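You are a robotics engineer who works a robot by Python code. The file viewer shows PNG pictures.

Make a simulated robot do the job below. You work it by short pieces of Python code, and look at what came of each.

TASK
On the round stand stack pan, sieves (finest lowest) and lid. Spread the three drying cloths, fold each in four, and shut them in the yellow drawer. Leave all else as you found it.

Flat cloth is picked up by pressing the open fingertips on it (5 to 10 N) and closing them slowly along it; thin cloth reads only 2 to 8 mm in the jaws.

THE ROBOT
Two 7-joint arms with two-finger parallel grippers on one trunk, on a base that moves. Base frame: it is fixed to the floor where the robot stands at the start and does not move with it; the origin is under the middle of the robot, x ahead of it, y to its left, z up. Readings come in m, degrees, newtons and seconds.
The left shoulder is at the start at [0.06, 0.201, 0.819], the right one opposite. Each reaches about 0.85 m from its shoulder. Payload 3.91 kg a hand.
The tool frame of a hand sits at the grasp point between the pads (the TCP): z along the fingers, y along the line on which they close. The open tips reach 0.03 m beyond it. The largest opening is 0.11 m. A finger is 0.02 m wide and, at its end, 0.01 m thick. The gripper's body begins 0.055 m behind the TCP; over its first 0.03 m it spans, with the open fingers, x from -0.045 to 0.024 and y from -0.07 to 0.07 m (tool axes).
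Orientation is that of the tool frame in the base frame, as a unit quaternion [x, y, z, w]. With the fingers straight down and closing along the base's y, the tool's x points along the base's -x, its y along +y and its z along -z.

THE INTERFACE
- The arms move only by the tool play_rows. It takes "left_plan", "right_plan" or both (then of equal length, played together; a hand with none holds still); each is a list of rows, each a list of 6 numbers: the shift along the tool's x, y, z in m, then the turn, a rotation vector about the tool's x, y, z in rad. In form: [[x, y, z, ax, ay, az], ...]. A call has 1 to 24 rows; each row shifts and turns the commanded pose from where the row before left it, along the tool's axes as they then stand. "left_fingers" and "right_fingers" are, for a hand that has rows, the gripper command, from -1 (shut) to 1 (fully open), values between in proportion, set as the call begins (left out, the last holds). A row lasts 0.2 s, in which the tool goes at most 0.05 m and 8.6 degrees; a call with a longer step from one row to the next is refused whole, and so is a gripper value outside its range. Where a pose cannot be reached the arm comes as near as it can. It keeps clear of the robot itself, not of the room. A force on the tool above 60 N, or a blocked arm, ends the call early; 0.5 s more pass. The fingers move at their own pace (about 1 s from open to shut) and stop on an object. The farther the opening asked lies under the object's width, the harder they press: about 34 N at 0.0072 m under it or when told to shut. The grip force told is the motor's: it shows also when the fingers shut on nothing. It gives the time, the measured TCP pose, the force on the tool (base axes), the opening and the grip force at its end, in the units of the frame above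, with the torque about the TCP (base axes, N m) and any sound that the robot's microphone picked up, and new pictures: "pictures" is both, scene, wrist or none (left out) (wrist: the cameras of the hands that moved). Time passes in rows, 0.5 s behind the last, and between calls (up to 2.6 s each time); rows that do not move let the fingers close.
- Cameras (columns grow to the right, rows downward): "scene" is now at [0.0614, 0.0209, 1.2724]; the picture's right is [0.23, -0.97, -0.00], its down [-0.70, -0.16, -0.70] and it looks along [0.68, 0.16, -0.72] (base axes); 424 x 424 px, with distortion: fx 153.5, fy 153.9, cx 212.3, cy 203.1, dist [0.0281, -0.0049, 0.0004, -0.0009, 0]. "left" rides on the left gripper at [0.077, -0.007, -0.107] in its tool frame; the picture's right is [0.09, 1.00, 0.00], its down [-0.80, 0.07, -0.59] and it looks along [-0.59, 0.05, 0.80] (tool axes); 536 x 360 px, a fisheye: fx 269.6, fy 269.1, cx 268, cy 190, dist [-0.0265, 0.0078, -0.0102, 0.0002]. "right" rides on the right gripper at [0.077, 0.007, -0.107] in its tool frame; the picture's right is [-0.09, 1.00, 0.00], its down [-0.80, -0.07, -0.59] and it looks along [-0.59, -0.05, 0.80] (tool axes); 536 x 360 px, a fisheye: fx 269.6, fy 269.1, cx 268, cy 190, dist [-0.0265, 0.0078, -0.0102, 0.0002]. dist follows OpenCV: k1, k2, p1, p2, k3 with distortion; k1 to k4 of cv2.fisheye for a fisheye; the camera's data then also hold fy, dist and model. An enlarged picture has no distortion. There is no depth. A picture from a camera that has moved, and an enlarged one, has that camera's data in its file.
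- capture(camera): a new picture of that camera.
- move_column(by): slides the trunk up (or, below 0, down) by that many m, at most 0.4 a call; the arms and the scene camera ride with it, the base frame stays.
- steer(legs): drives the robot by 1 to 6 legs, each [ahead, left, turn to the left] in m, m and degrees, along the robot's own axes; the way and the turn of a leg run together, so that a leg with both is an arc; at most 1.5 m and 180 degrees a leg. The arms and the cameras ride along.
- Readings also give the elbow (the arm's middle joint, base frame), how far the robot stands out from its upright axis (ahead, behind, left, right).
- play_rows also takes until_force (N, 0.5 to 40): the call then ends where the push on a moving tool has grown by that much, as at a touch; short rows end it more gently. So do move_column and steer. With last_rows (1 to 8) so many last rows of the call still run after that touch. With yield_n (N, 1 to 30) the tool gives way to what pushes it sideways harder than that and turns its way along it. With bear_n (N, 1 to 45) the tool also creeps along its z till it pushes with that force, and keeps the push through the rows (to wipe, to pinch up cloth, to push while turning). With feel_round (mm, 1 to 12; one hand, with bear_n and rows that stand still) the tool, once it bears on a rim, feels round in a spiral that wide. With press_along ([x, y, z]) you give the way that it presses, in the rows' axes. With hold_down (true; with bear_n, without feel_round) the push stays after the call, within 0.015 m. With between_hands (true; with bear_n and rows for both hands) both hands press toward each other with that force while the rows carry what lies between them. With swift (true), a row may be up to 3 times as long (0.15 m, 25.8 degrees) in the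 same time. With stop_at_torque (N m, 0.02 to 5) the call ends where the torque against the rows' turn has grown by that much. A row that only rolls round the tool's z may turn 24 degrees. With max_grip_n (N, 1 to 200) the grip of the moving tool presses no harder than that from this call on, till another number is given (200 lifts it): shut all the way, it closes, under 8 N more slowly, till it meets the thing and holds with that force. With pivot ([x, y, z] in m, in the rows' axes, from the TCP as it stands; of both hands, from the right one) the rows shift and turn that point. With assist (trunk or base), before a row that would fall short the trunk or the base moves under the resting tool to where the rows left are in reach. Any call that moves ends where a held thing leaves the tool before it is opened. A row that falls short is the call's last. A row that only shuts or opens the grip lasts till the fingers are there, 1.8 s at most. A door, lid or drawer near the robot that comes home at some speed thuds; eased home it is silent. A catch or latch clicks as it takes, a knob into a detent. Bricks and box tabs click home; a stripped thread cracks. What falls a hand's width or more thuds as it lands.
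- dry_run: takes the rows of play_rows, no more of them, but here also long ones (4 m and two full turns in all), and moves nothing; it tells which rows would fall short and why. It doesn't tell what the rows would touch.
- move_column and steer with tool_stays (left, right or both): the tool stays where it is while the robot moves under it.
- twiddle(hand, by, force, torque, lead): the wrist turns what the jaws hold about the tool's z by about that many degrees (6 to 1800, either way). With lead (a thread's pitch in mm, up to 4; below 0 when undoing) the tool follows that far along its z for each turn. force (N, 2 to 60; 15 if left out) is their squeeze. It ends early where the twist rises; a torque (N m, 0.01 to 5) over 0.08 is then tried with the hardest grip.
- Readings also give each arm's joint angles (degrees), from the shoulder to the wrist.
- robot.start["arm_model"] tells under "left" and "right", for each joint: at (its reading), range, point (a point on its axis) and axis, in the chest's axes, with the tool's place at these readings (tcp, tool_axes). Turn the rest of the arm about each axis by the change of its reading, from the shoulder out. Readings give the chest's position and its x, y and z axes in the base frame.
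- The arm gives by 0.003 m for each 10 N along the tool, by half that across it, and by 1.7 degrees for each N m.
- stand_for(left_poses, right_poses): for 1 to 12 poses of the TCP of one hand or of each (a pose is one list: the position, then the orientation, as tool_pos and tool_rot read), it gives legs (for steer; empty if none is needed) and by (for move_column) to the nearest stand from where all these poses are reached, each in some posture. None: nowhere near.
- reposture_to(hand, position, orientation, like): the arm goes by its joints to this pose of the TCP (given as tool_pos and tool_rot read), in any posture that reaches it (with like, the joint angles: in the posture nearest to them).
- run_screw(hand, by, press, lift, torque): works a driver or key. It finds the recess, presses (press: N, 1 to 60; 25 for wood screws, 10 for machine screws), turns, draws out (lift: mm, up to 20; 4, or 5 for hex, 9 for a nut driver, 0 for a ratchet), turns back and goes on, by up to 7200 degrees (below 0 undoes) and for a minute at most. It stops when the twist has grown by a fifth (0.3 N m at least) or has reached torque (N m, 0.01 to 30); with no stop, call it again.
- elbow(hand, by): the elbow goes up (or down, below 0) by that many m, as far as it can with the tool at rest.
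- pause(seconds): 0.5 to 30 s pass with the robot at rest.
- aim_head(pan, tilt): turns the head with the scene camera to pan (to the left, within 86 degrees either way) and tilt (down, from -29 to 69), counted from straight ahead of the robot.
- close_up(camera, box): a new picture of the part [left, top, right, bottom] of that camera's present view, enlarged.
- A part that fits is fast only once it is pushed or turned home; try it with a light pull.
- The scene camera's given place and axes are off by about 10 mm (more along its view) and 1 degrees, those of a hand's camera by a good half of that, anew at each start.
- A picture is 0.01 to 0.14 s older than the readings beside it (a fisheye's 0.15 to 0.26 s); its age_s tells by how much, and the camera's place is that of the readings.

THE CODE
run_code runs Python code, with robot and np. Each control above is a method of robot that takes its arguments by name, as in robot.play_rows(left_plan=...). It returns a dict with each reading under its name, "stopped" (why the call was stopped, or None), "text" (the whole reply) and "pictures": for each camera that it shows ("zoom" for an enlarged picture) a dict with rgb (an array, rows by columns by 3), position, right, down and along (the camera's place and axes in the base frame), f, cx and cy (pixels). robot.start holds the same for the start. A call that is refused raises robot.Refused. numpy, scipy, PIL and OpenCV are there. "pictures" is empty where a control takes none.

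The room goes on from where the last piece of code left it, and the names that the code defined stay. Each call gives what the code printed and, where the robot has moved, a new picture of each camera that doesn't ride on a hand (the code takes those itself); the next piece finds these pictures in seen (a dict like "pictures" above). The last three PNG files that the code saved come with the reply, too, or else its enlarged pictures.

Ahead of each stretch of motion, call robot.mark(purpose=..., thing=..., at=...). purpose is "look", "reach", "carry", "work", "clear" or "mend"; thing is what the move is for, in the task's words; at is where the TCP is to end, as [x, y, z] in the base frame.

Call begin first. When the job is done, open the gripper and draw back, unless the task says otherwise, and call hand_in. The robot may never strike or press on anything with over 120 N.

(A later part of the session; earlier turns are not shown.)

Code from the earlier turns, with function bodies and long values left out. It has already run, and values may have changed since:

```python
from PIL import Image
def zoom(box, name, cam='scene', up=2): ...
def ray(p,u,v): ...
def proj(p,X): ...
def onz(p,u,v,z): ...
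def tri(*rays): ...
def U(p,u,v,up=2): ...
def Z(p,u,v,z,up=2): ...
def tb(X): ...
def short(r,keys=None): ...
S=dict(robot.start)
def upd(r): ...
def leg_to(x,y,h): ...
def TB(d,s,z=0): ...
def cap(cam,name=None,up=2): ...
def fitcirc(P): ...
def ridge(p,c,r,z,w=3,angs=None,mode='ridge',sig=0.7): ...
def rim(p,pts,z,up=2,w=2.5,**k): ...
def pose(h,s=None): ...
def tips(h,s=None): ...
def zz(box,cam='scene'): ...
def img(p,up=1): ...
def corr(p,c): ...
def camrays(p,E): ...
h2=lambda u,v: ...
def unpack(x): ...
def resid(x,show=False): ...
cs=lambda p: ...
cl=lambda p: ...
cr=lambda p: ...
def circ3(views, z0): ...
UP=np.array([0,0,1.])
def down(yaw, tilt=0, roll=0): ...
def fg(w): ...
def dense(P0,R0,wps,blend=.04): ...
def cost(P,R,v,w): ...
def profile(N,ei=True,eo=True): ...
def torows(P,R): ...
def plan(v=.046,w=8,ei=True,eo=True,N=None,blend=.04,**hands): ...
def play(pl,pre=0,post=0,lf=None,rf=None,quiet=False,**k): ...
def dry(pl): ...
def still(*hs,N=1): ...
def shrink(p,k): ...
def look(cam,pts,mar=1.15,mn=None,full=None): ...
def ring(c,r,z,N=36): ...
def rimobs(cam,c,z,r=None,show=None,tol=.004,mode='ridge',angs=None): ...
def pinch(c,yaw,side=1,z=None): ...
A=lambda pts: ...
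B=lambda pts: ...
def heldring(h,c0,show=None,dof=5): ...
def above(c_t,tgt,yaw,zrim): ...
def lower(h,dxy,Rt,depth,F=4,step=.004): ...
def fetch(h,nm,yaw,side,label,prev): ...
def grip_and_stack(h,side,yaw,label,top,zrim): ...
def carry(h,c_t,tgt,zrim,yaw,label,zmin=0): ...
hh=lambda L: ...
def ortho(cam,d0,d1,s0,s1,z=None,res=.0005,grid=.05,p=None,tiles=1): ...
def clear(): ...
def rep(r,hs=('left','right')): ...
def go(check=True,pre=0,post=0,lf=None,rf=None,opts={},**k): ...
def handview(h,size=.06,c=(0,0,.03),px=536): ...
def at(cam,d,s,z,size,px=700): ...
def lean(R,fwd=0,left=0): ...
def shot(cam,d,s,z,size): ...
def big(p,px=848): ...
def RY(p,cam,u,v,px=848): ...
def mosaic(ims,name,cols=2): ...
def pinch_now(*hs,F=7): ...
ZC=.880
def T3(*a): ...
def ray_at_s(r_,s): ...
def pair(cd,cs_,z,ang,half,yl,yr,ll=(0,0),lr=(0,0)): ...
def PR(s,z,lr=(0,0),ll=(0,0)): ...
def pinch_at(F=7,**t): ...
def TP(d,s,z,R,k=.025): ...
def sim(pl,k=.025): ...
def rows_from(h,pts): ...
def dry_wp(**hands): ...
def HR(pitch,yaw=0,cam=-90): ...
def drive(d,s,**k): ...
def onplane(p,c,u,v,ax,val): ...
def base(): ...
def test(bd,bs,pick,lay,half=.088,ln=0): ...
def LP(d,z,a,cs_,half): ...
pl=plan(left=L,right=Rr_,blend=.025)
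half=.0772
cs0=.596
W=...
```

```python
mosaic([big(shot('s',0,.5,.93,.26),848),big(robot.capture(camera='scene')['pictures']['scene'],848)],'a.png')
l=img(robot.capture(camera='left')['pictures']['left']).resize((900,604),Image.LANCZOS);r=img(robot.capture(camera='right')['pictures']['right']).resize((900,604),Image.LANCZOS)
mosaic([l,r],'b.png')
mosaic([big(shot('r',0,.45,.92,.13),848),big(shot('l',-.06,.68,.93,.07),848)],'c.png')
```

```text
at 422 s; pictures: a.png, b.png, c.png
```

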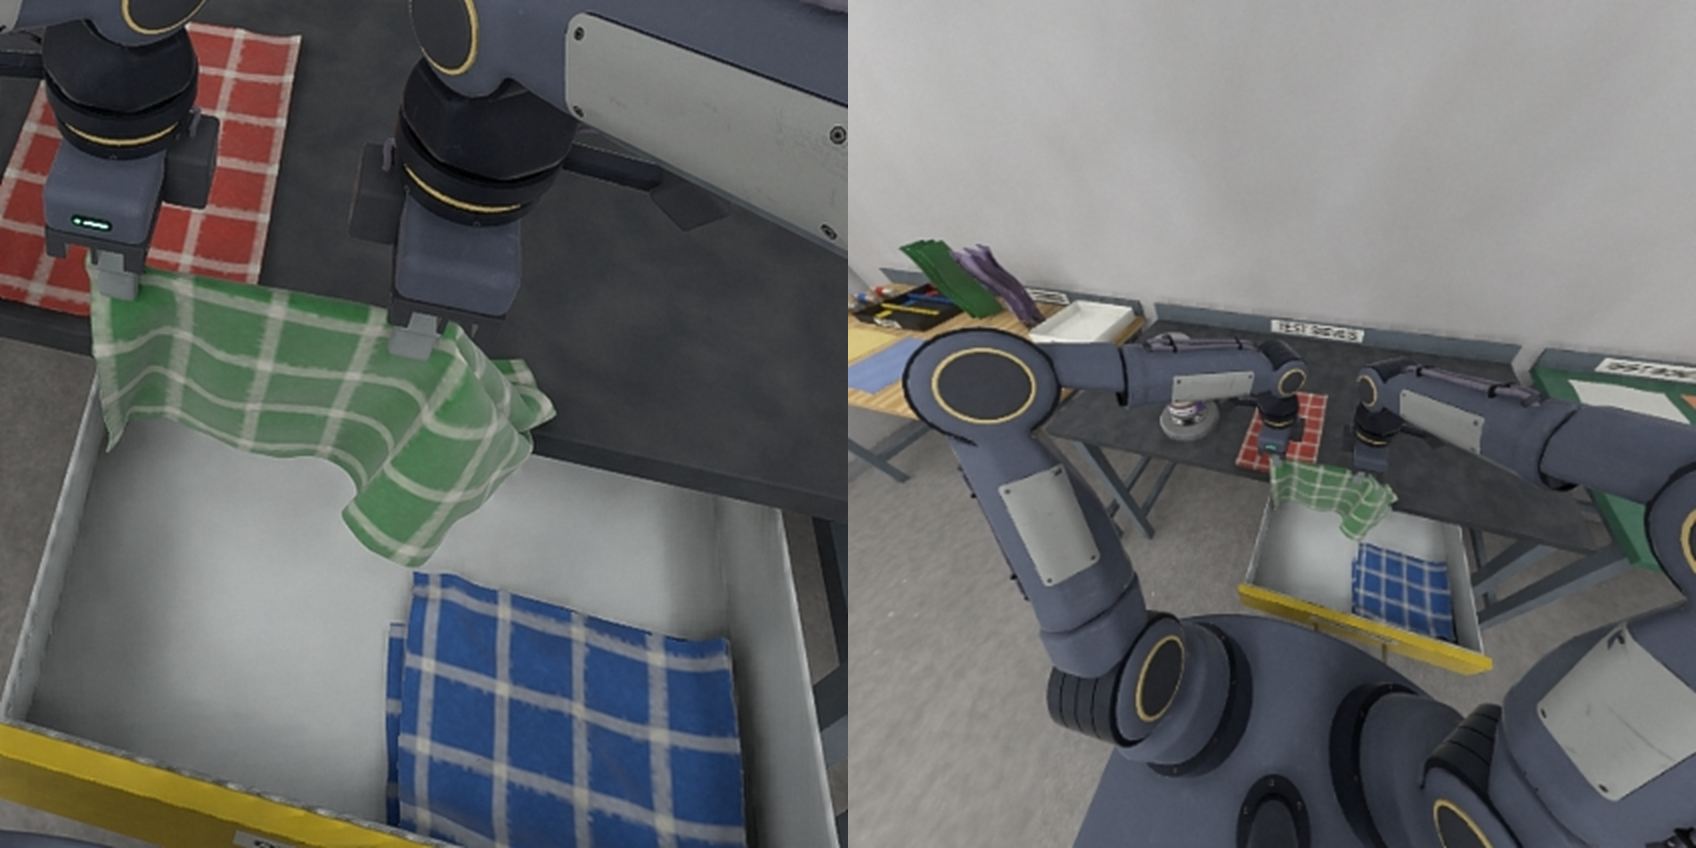

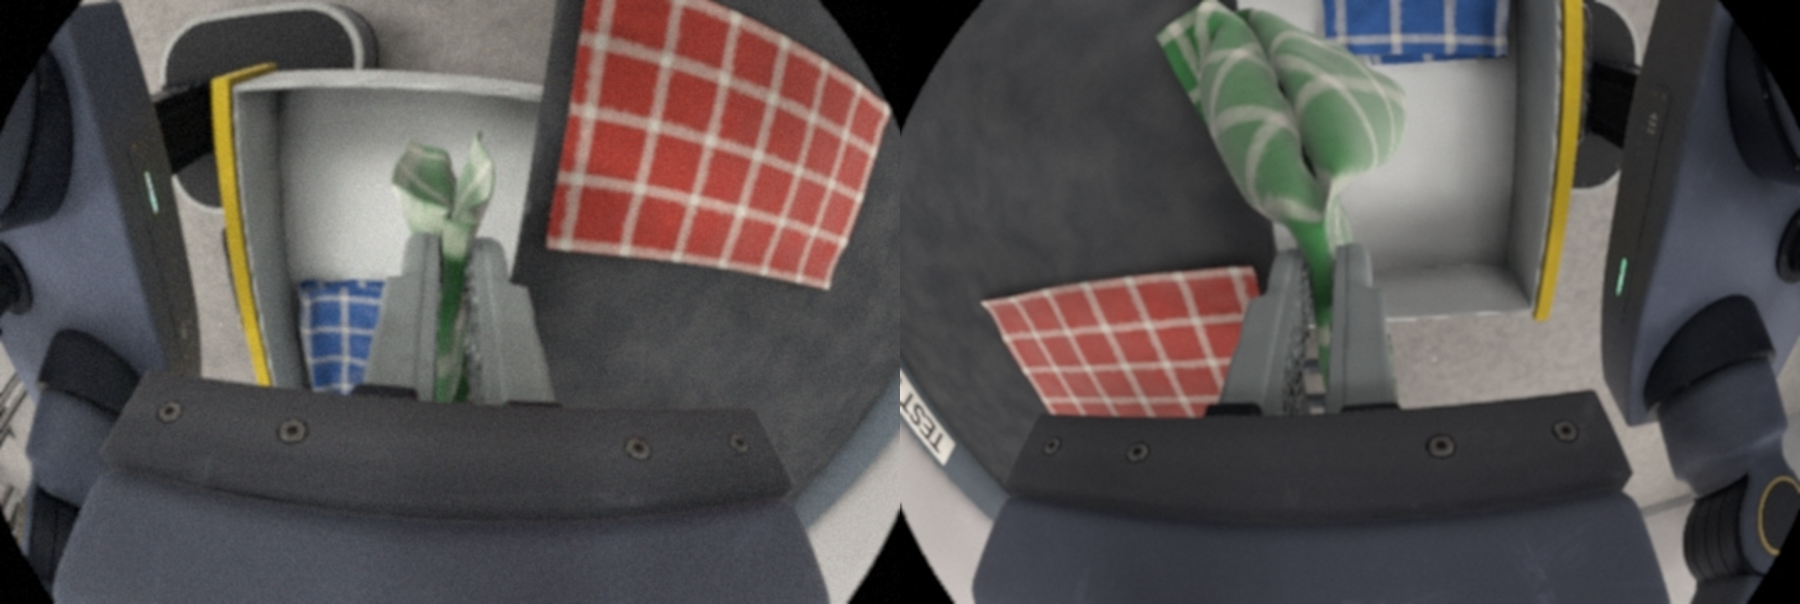

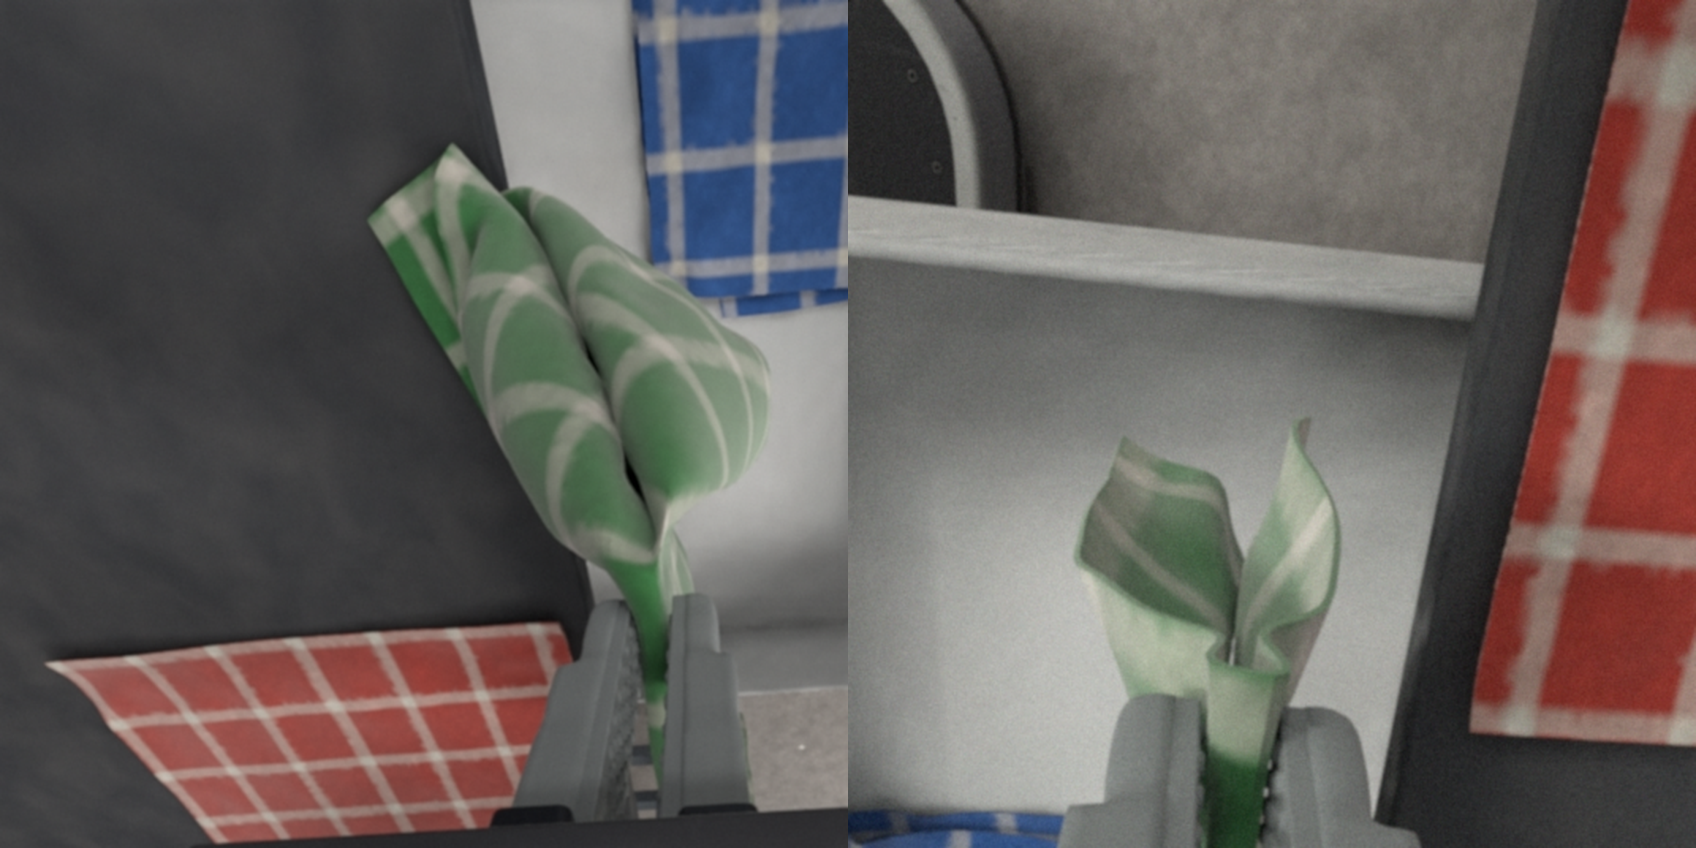

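```python
pl_=shot('l',-.3,.6,.82,.09);pr=shot('r',-.3,.58,.82,.09)
mosaic([big(pl_,800),big(pr,800)],'a.png')
```

```text
at 422 s; pictures: a.png
```

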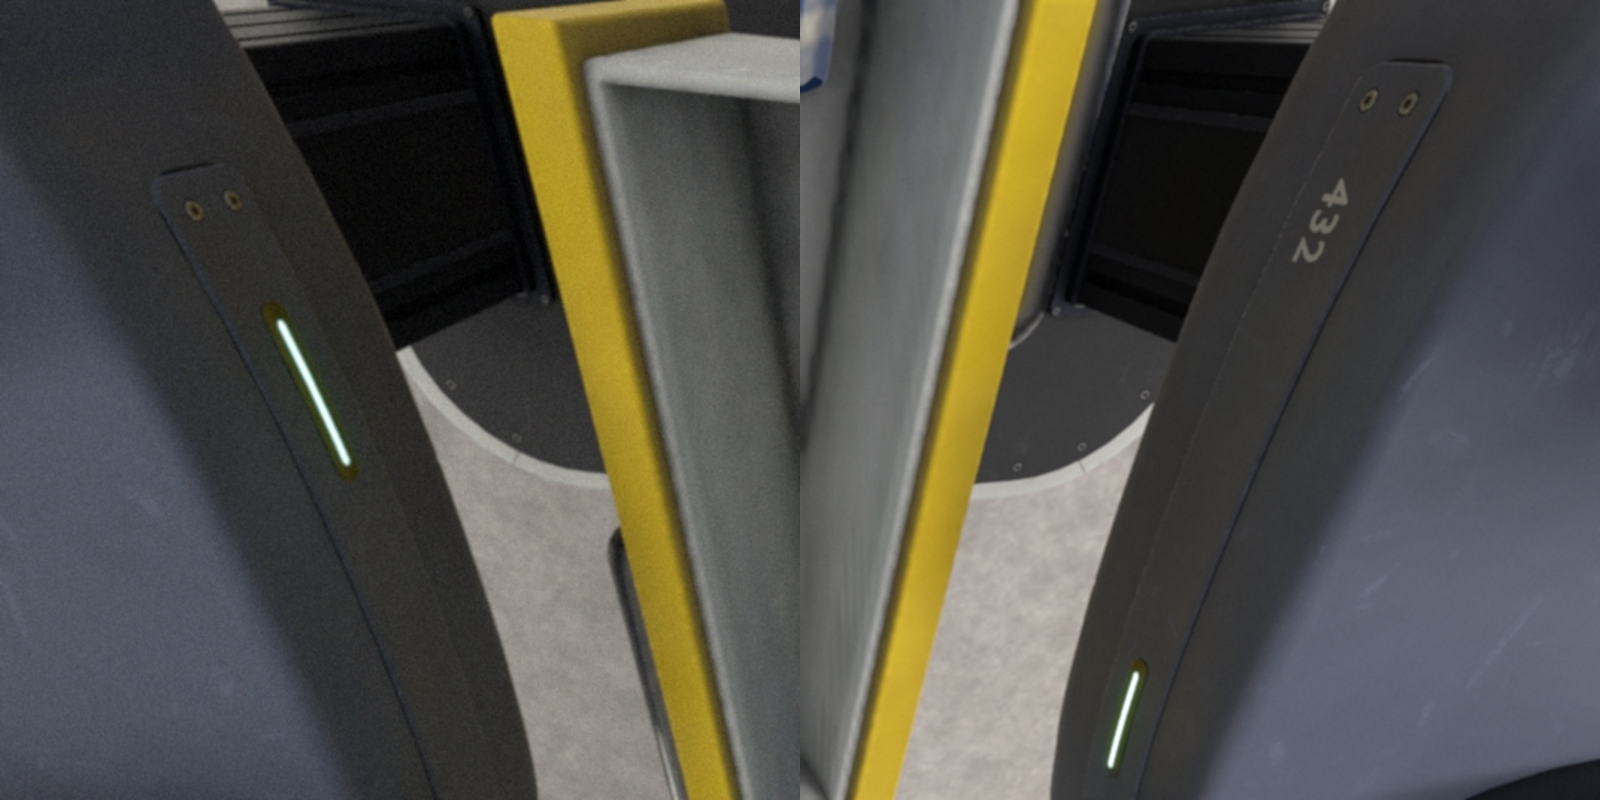

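```python
X=T3((pl_,'l',281,322),(pr,'r',311,767));X2=T3((pl_,'l',347,462),(pr,'r',336,675))
# lower edge: intersect edge rays of both cameras (scan)
eL=[(255,60),(300,145),(345,240),(395,350),(440,470),(480,590),(515,700)];eR=[(520,30),(470,130),(420,240),(380,345),(340,460),(300,570),(268,680)]
for z in(.76,.775,.79,.805):
    A=np.array([onplane(pl_,'l',u,v,'z',z) for u,v in eL]);B=np.array([onplane(pr,'r',u,v,'z',z) for u,v in eR])
    print(z,[tuple(a[:2].round(3)) for a in A],'\n    ',[tuple(a[:2].round(3)) for a in B])
print(onplane(pl_,'l',546,299,'s',.578-.09),onplane(pr,'r',257,311,'s',.578+.09),onplane(pl_,'l',468,12,'s',.578+.09))
T3((pl_,'l',468,12),(pr,'r',257,311));T3((pl_,'l',546,299),(pr,'r',332,27))
```

```text
[-0.2968  0.6542  0.8634] [0.001, 0.001]
[-0.294   0.6204  0.8634] [0.0013, 0.0013]
0.76 [(np.float64(-0.358), np.float64(0.694)), (np.float64(-0.354), np.float64(0.673)), (np.float64(-0.351), np.float64(0.647)), (np.float64(-0.347), np.float64(0.614)), (np.float64(-0.346), np.float64(0.574)), (np.float64(-0.347), np.float64(0.527)), (np.float64(-0.348), np.float64(0.479))] 
     [(np.float64(-0.351), np.float64(0.469)), (np.float64(-0.347), np.float64(0.493)), (np.float64(-0.343), np.float64(0.523)), (np.float64(-0.341), np.float64(0.554)), (np.float64(-0.341), np.float64(0.593)), (np.float64(-0.34), np.float64(0.635)), (np.float64(-0.342), np.float64(0.684))]
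0.775 [(np.float64(-0.347), np.float64(0.696)), (np.float64(-0.343), np.float64(0.675)), (np.float64(-0.34), np.float64(0.651)), (np.float64(-0.337), np.float64(0.619)), (np.float64(-0.336), np.float64(0.58)), (np.float64(-0.336), np.float64(0.536)), (np.float64(-0.338), np.float64(0.49))] 
     [(np.float64(-0.341), np.float64(0.468)), (np.float64(-0.336), np.float64(0.491)), (np.float64(-0.333), np.float64(0.519)), (np.float64(-0.331), np.float64(0.55)), (np.float64(-0.331), np.float64(0.587)), (np.float64(-0.33), np.float64(0.628)), (np.float64(-0.332), np.float64(0.675))]
0.79 [(np.float64(-0.336), np.float64(0.698)), (np.float64(-0.332), np.float64(0.678)), (np.float64(-0.329), np.float64(0.655)), (np.float64(-0.326), np.float64(0.624)), (np.float64(-0.325), np.float64(0.587)), (np.float64(-0.326), np.float64(0.544)), (np.float64(-0.327), np.float64(0.5))] 
     [(np.float64(-0.33), np.float64(0.467)), (np.float64(-0.326), np.float64(0.489)), (np.float64(-0.323), np.float64(0.516)), (np.float64(-0.321), np.float64(0.545)), (np.float64(-0.321), np.float64(0.581)), (np.float64(-0.32), np.float64(0.62)), (np.float64(-0.322), np.float64(0.665))]
0.805 [(np.float64(-0.325), np.float64(0.7)), (np.float64(-0.321), np.float64(0.681)), (np.float64(-0.318), np.float64(0.659)), (np.float64(-0.315), np.float64(0.63)), (np.float64(-0.314), np.float64(0.594)), (np.float64(-0.315), np.float64(0.553)), (np.float64(-0.316), np.float64(0.51))] 
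     [(np.float64(-0.32), np.float64(0.466)), (np.float64(-0.316), np.float64(0.487)), (np.float64(-0.313), np.float64(0.513)), (np.float64(-0.311), np.float64(0.541)), (np.float64(-0.311), np.float64(0.576)), (np.float64(-0.31), np.float64(0.613)), (np.float64(-0.312), np.float64(0.656))]
[-0.5827  0.488   0.2591] [-0.5833  0.668   0.2466] [-0.5483  0.668   0.3197]
[-0.5745  0.663   0.2684] [0.003, 0.003]
[-0.574   0.4909  0.268 ] [0.003, 0.003]
at 422 s; pictures: none, as the robot has not moved
```

```python
robot.mark(purpose='mend',thing='green drying cloth',at=list(map(float,TB(.11,.48,1.12))))
r=upd(robot.move_column(by=.07));print(r['stopped'],S['chest position'])
r=drive(-.305,.38)
for h in('left','right'):print(h,tb(pose(h)[0]))
mosaic([big(shot('s',.1,.35,.97,.24),848),big(robot.capture(camera='scene')['pictures']['scene'],848)],'a.png')
l=img(robot.capture(camera='left')['pictures']['left']).resize((900,604),Image.LANCZOS);r=img(robot.capture(camera='right')['pictures']['right']).resize((900,604),Image.LANCZOS)
mosaic([l,r],'b.png')
```

```text
None [0.1739, 0.3288, 1.1391]
None [-0.3077  0.3737  0.    ] -13.9
left [0.1057 0.4741 1.1173]
right [0.1054 0.3182 1.1179]
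at 428 s; pictures: scene, a.png, b.png
```

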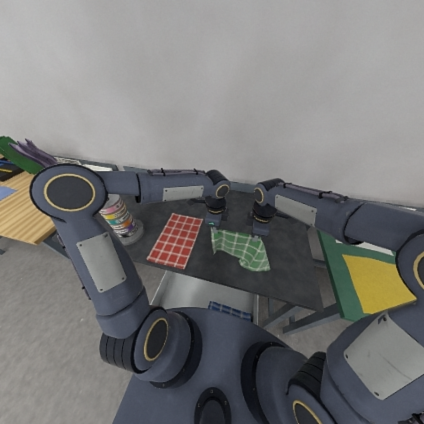

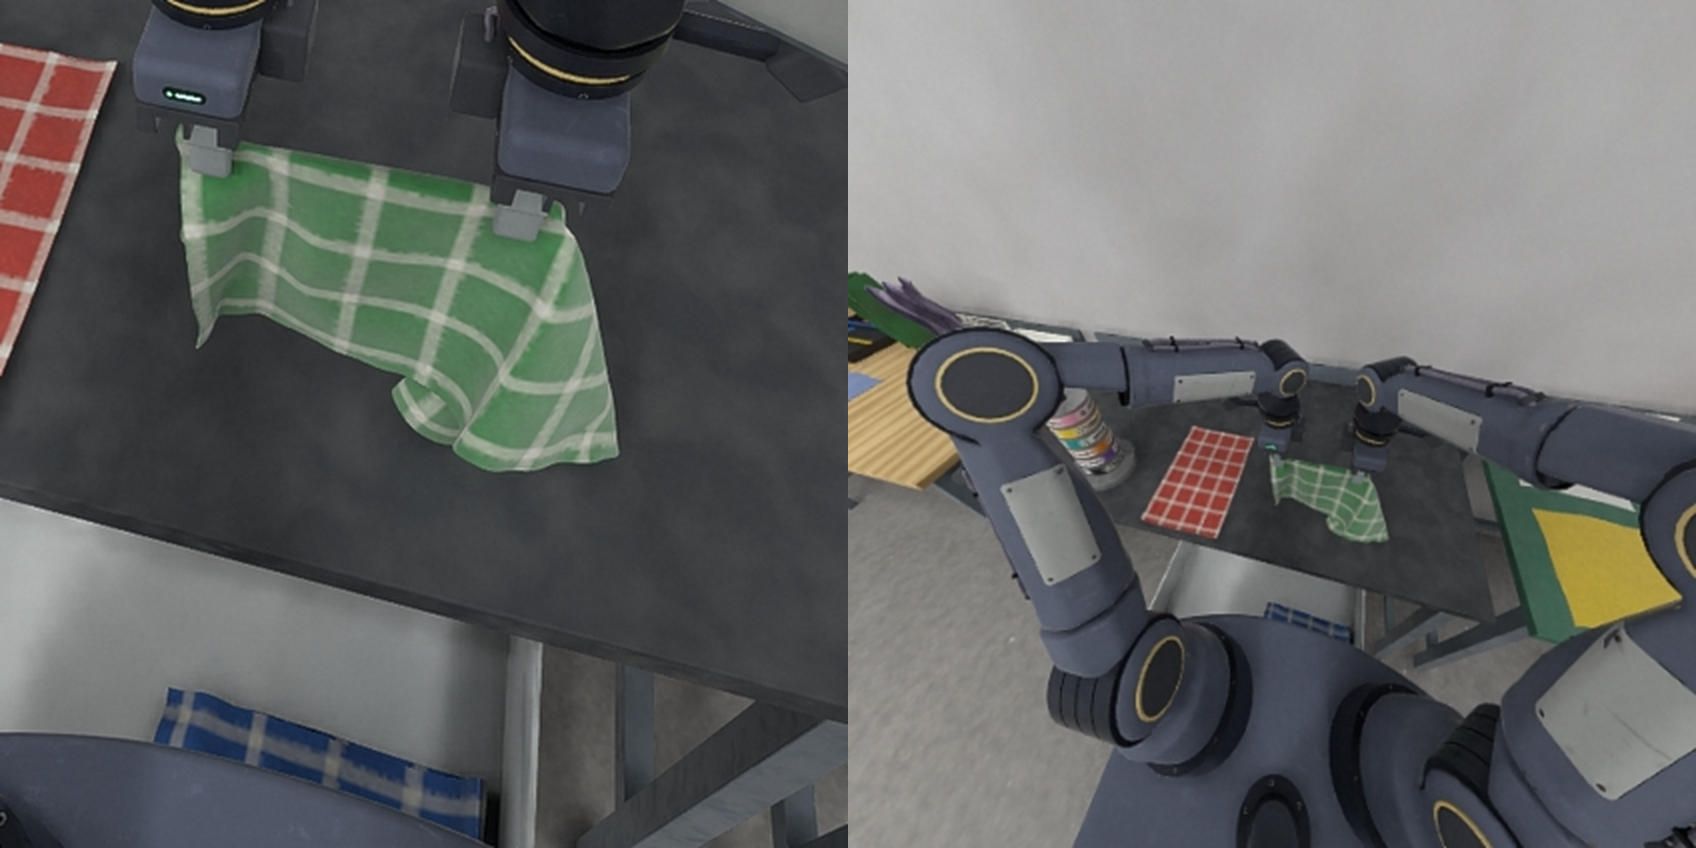

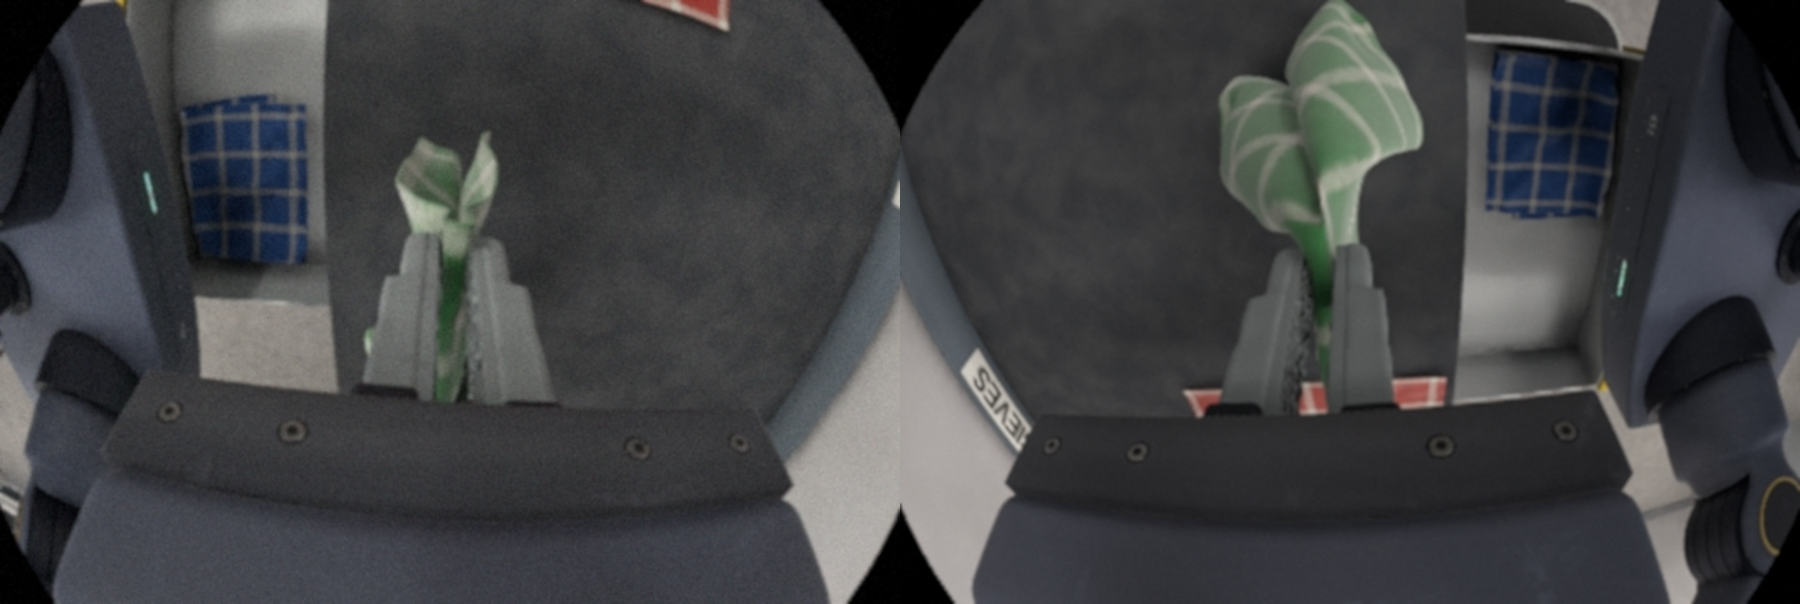

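```python
half=.077;c0=.41
robot.mark(purpose='mend',thing='green drying cloth',at=list(map(float,TB(.29,c0+half,.893))))
W=[pair(.108,c0+.008,1.06,0,half,-90,90),pair(.13,c0+.008,1.025,0,half,-90,90),pair(.21,c0+.004,.965,0,half,-90,90),pair(.29,c0,.895,0,half,-90,90)]
go(left=[w[0] for w in W],right=[w[1] for w in W],v=.03,blend=.02,post=1)
mosaic([ortho('s',.02,.36,.15,.58,res=.0005),ortho('l',.08,.36,.38,.58,res=.0004,grid=.02)],'a.png')
```

```text
t 431.3 stopped: None
   left tb [0.2898 0.4872 0.8955] gap 0.0081 F [-0.7, -1.1, 0.8] T [-0.14, -0.02, -0.01] j [4.5, 67.5, 23.5, 66.5, -49.3, 61.1, -54.6]
   right tb [0.2899 0.3328 0.896 ] gap 0.0089 F [0.2, 2.3, 0.0] T [-0.02, -0.01, 0.0] j [-18.8, 70.1, -9.2, 61.2, -13.1, 54.7, -66.6]
   left elbow [0.063  0.6447 1.252 ] axis-to-stack 0.334
at 431 s; pictures: scene, a.png
```

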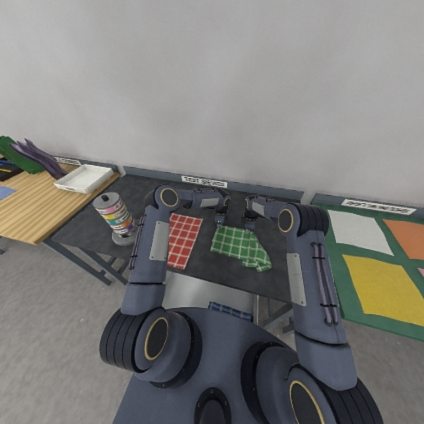

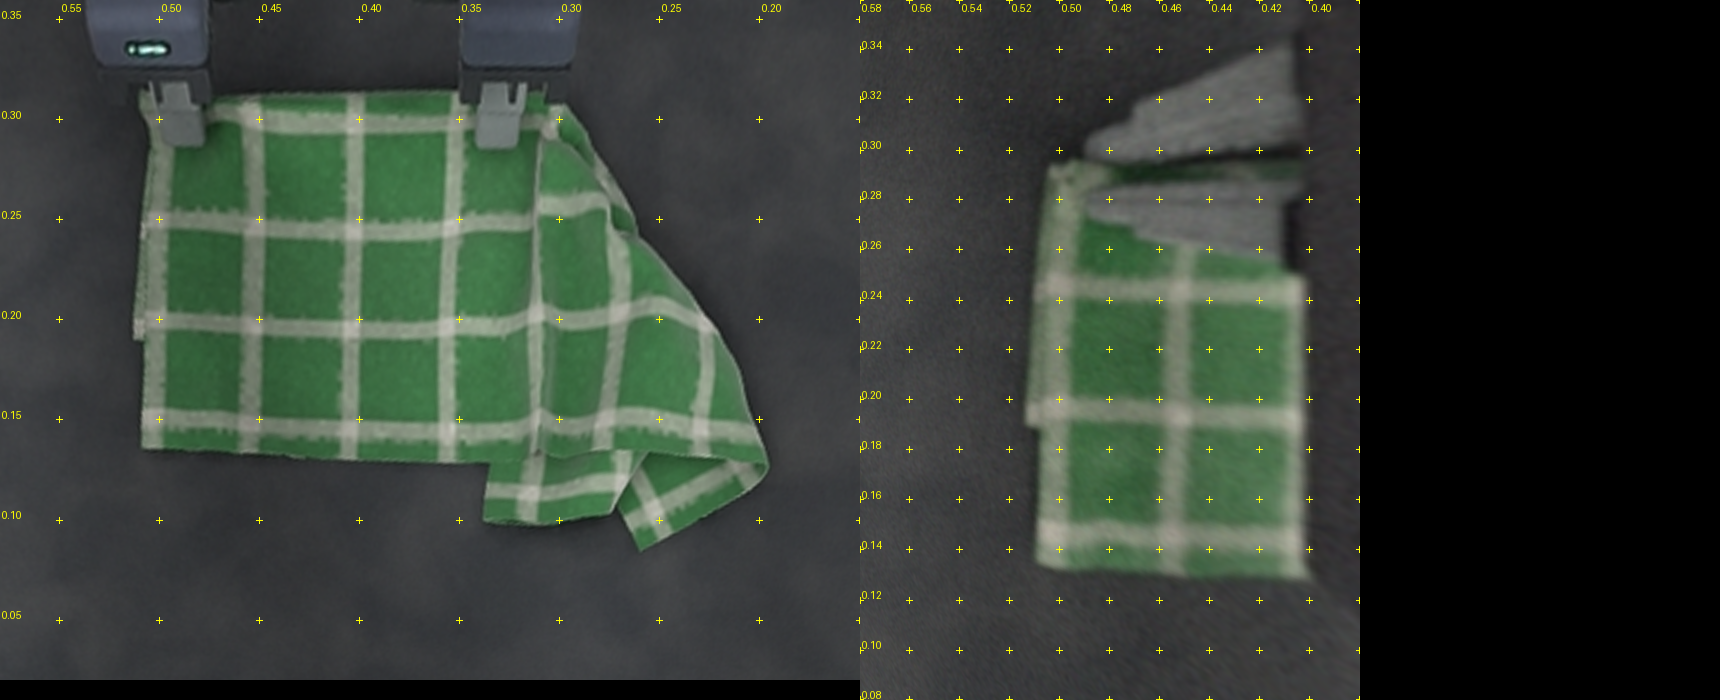

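```python
robot.mark(purpose='mend',thing='green drying cloth',at=list(map(float,TB(.146,.479,ZC))))
Pr,Rr=pose('right')
go(right=[(Pr+UP*.045,Rr),(TB(.17,.36,.945),down(45)),(TB(.14,.46,.925),down(2)),(TB(.1455,.479,ZC+.007),down(2))],pre=1,rf=.044,blend=.025,post=1)
mosaic([ortho('s',.08,.24,.42,.56,res=.00022,grid=.02),ortho('r',.08,.24,.42,.56,res=.00022,grid=.02)],'a.png')
```

```text
t 435.6 stopped: None
   right tb [0.1452 0.4786 0.8863] gap 0.044 F [-0.2, 0.1, -0.2] T [-0.01, -0.01, 0.01] j [-52.1, 73.4, -28.0, 80.0, 16.9, 44.0, 24.2]
at 436 s; pictures: scene, a.png
```

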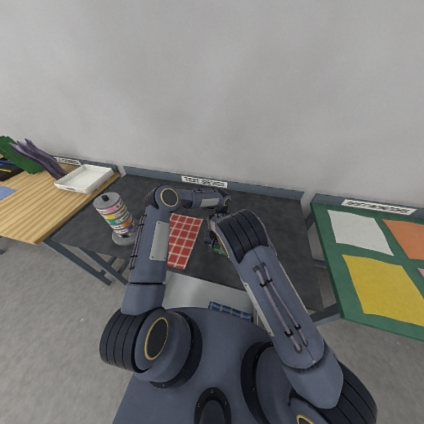

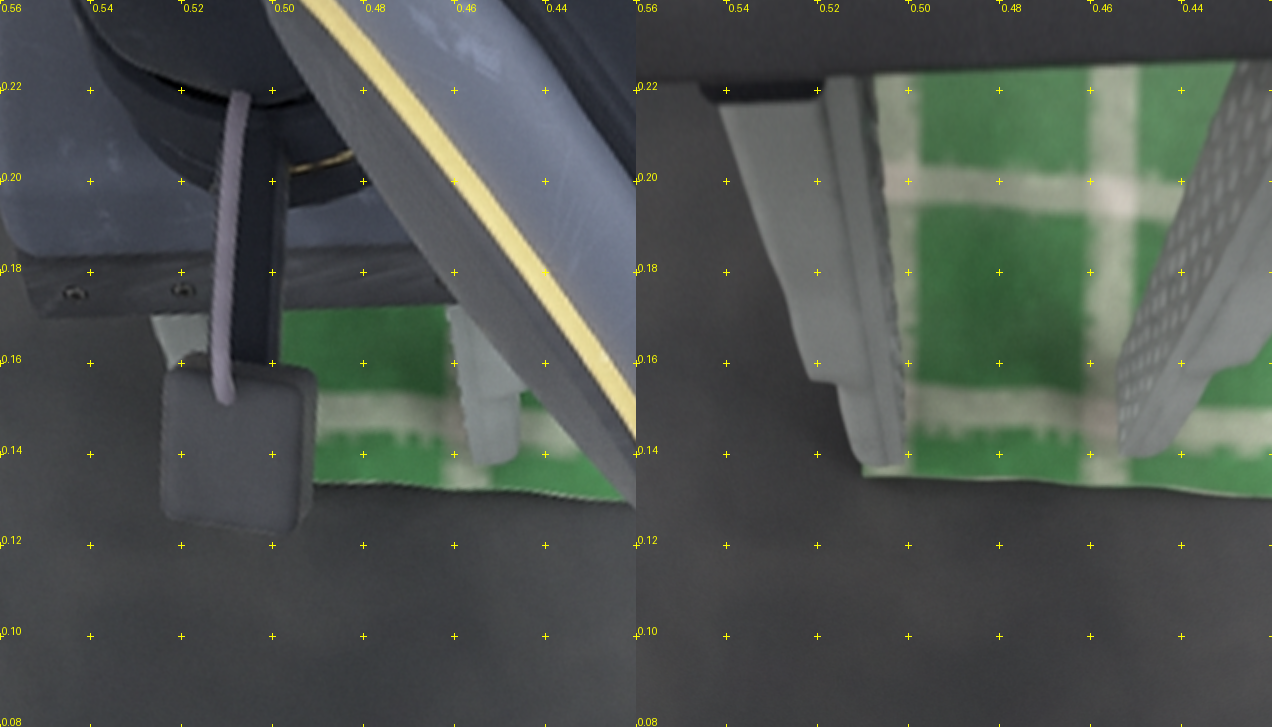

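```python
pinch_at(F=7,right=(.1452,.4805))
mosaic([handview('right',.05,px=600),big(shot('s',.146,.45,.86,.1),600)],'a.png')
```

```text
touch z [0.8814] [[-0.6, -0.2, 8.6]] None
t 439.0 stopped: None
   right tb [0.1462 0.4807 0.8815] gap 0.0024 F [0.4, -0.8, 6.7] T [-0.08, 0.02, -0.01] j [-52.1, 74.1, -27.9, 79.7, 16.9, 43.0, 24.5]
at 439 s; pictures: scene, a.png
```

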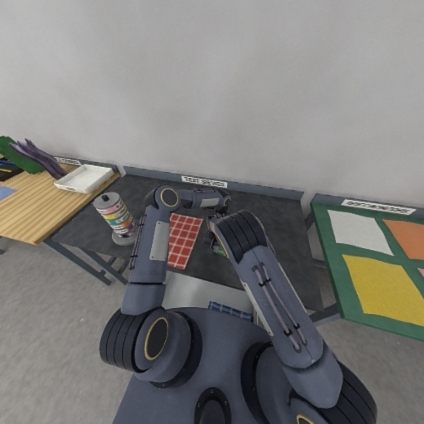

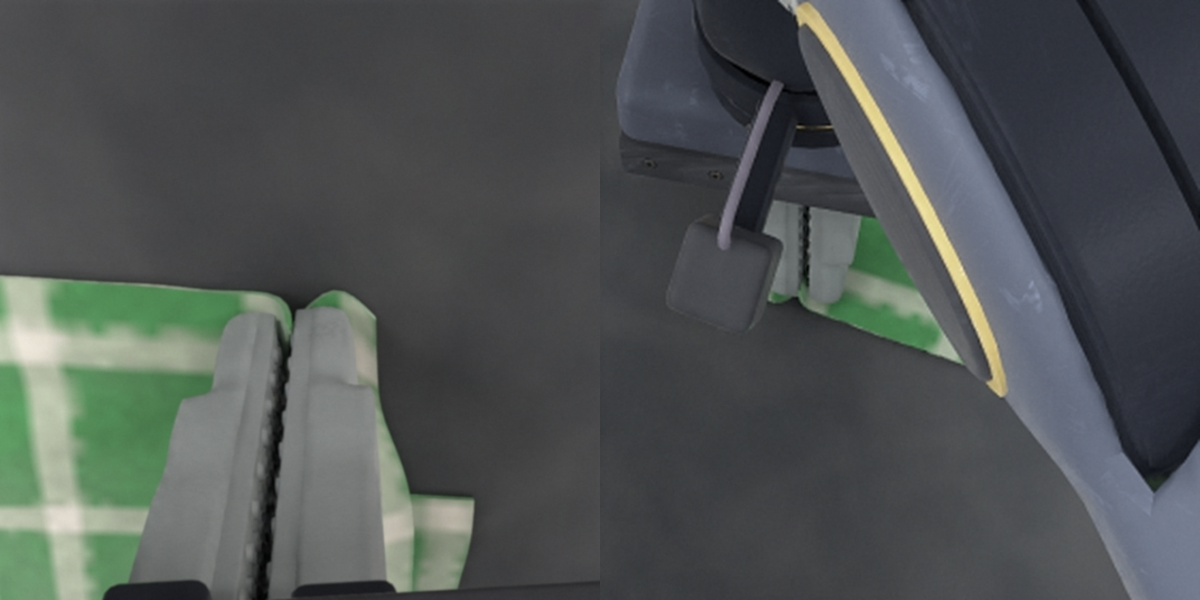

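```python
robot.mark(purpose='mend',thing='green drying cloth',at=list(map(float,TB(.185,.50,.897))))
wp=[(.292,.487,.94),(.31,.495,1.04),(.325,.50,1.035),(.305,.50,.995),(.245,.50,.945),(.185,.50,.897)]
L=[(TB(d,s,z),down(-90)) for d,s,z in wp];Rr_=[(TB(d-.146,s-.007,z-.006),down(2)) for d,s,z in wp]
go(left=L[:3],right=Rr_[:3],v=.032,blend=.02,post=1)
mosaic([handview('left',.1,c=(0,0,.1),px=700),big(shot('s',.27,.45,.92,.14),700)],'a.png')
```

```text
t 442.0 stopped: None
   left tb [0.3255 0.4991 1.0353] gap 0.0078 F [-0.6, 0.3, 0.5] T [-0.04, -0.06, 0.0] j [3.6, 63.0, 36.5, 51.1, -51.5, 83.6, -61.6]
   right tb [0.1792 0.4937 1.0257] gap 0.0024 F [-0.1, 0.5, 0.0] T [-0.06, -0.01, 0.01] j [-53.8, 64.0, -30.8, 67.7, 12.5, 65.3, 27.2]
   left elbow [0.0518 0.6482 1.278 ] axis-to-stack 0.344
at 443 s; pictures: scene, a.png
```

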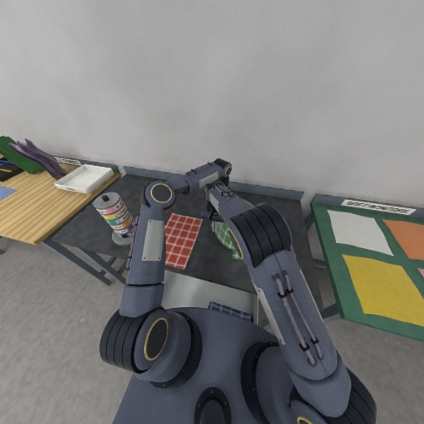

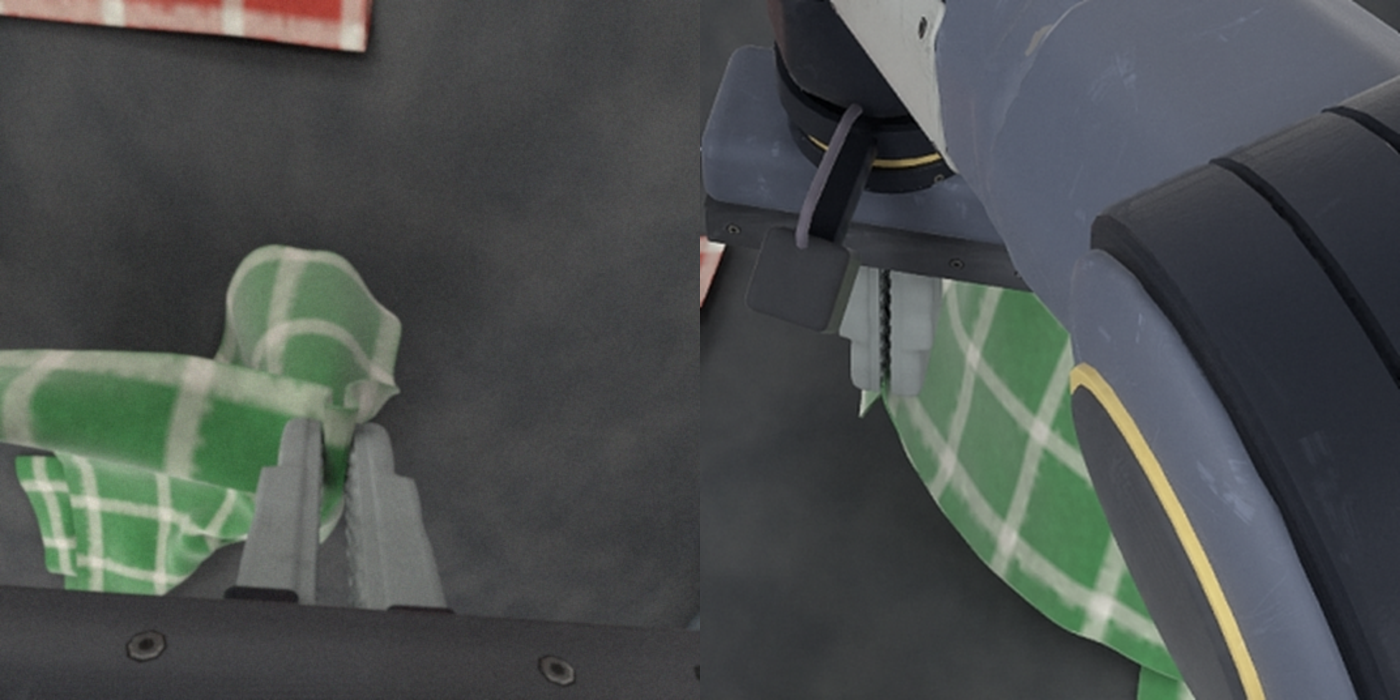

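```python
pl_=shot('l',.325,.49,.9,.06);pr=shot('r',.3,.47,.9,.1)
mosaic([big(pl_,800),big(pr,800)],'a.png')
l=img(robot.capture(camera='left')['pictures']['left']).resize((900,604),Image.LANCZOS);r=img(robot.capture(camera='right')['pictures']['right']).resize((900,604),Image.LANCZOS)
mosaic([l,r],'b.png')
```

```text
at 444 s; pictures: a.png, b.png
```

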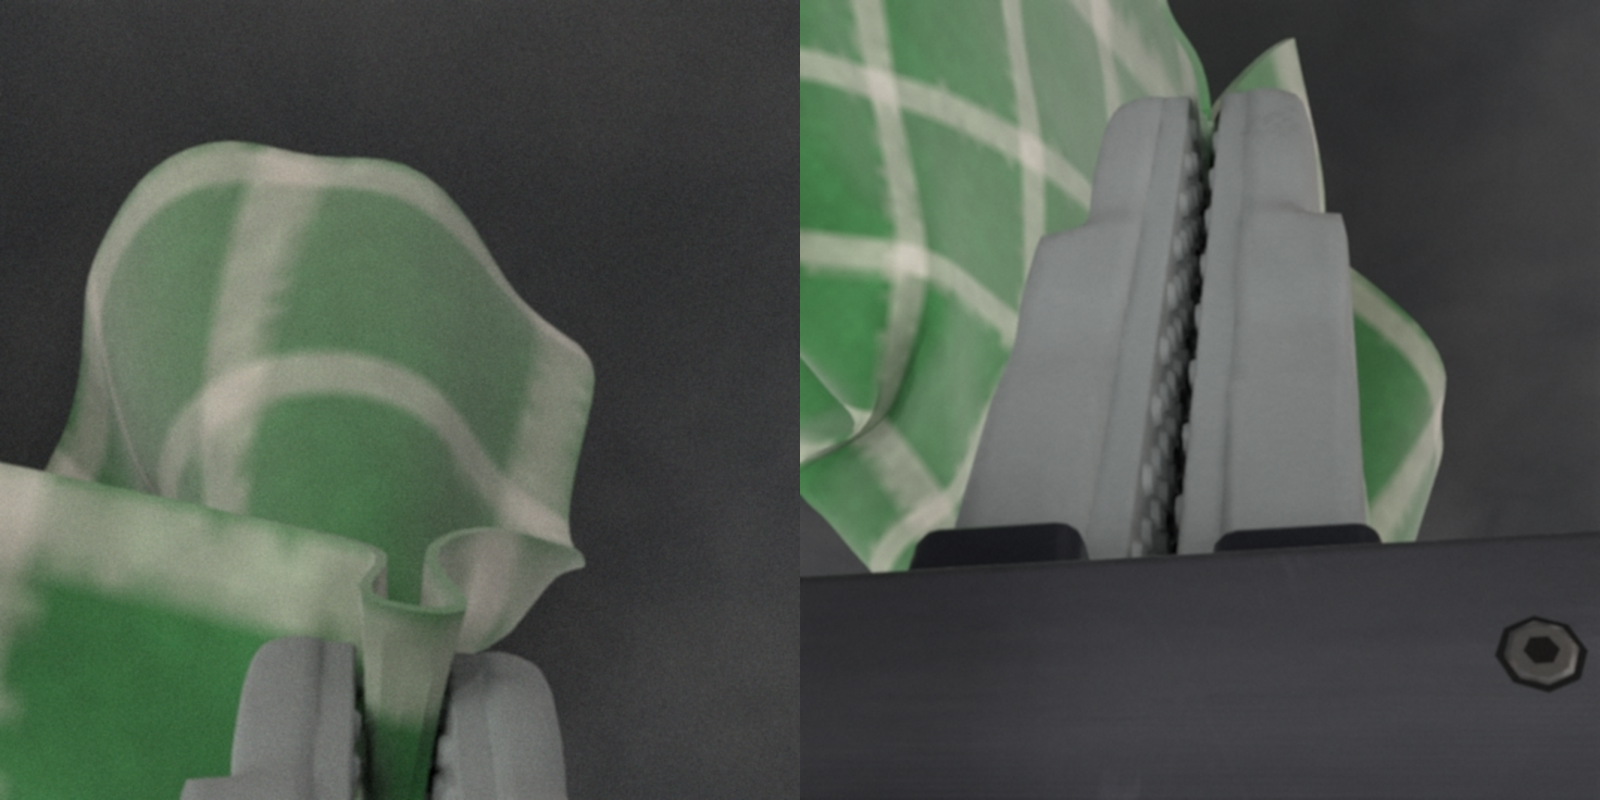

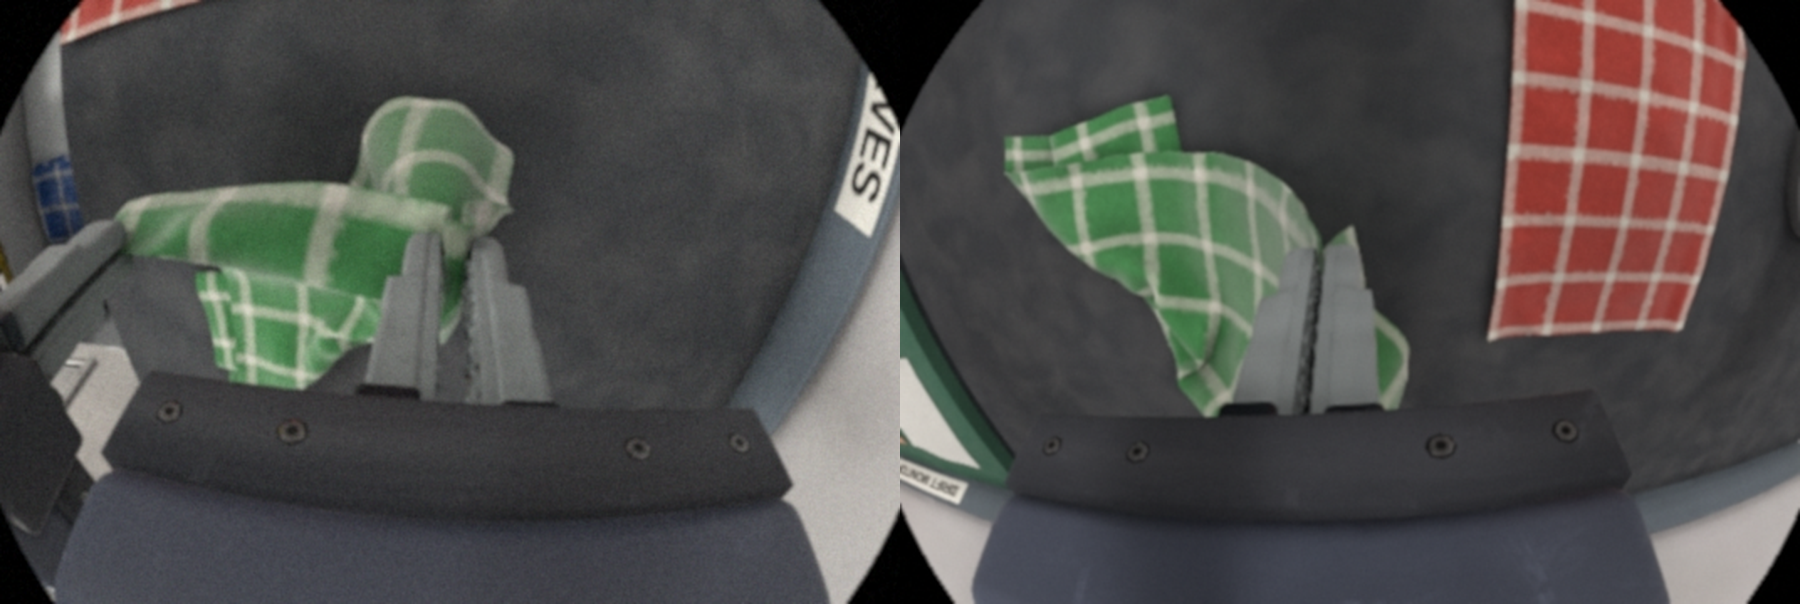

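```python
wp=[(.335,.478,1.025),(.322,.492,.995),(.275,.527,.95),(.21,.555,.897)]
L=[(TB(d,s,z),down(-90)) for d,s,z in wp];Rr_=[(TB(d-.146,s-.006,z-.006),down(2)) for d,s,z in wp]
go(left=L,right=Rr_,v=.025,blend=.012,post=1)
mosaic([ortho('s',.0,.40,.2,.62,res=.0005),ortho('l',.1,.40,.42,.62,res=.000375,grid=.02)],'a.png')
l=img(robot.capture(camera='left')['pictures']['left']).resize((900,604),Image.LANCZOS);r=img(robot.capture(camera='right')['pictures']['right']).resize((900,604),Image.LANCZOS)
mosaic([l,r],'b.png')
```

```text
t 446.7 stopped: None
   left tb [0.2097 0.5554 0.8965] gap 0.0078 F [0.0, 0.4, 0.9] T [-0.07, 0.01, -0.01] j [19.4, 57.0, 30.8, 90.6, -60.3, 55.2, -46.8]
   right tb [0.0639 0.5493 0.8909] gap 0.0024 F [-0.2, 0.0, -0.1] T [0.01, -0.03, 0.02] j [-64.3, 74.5, -25.7, 82.8, 19.0, 43.1, 35.3]
   left elbow [0.0189 0.7287 1.28  ] axis-to-stack 0.287
at 447 s; pictures: scene, a.png, b.png
```

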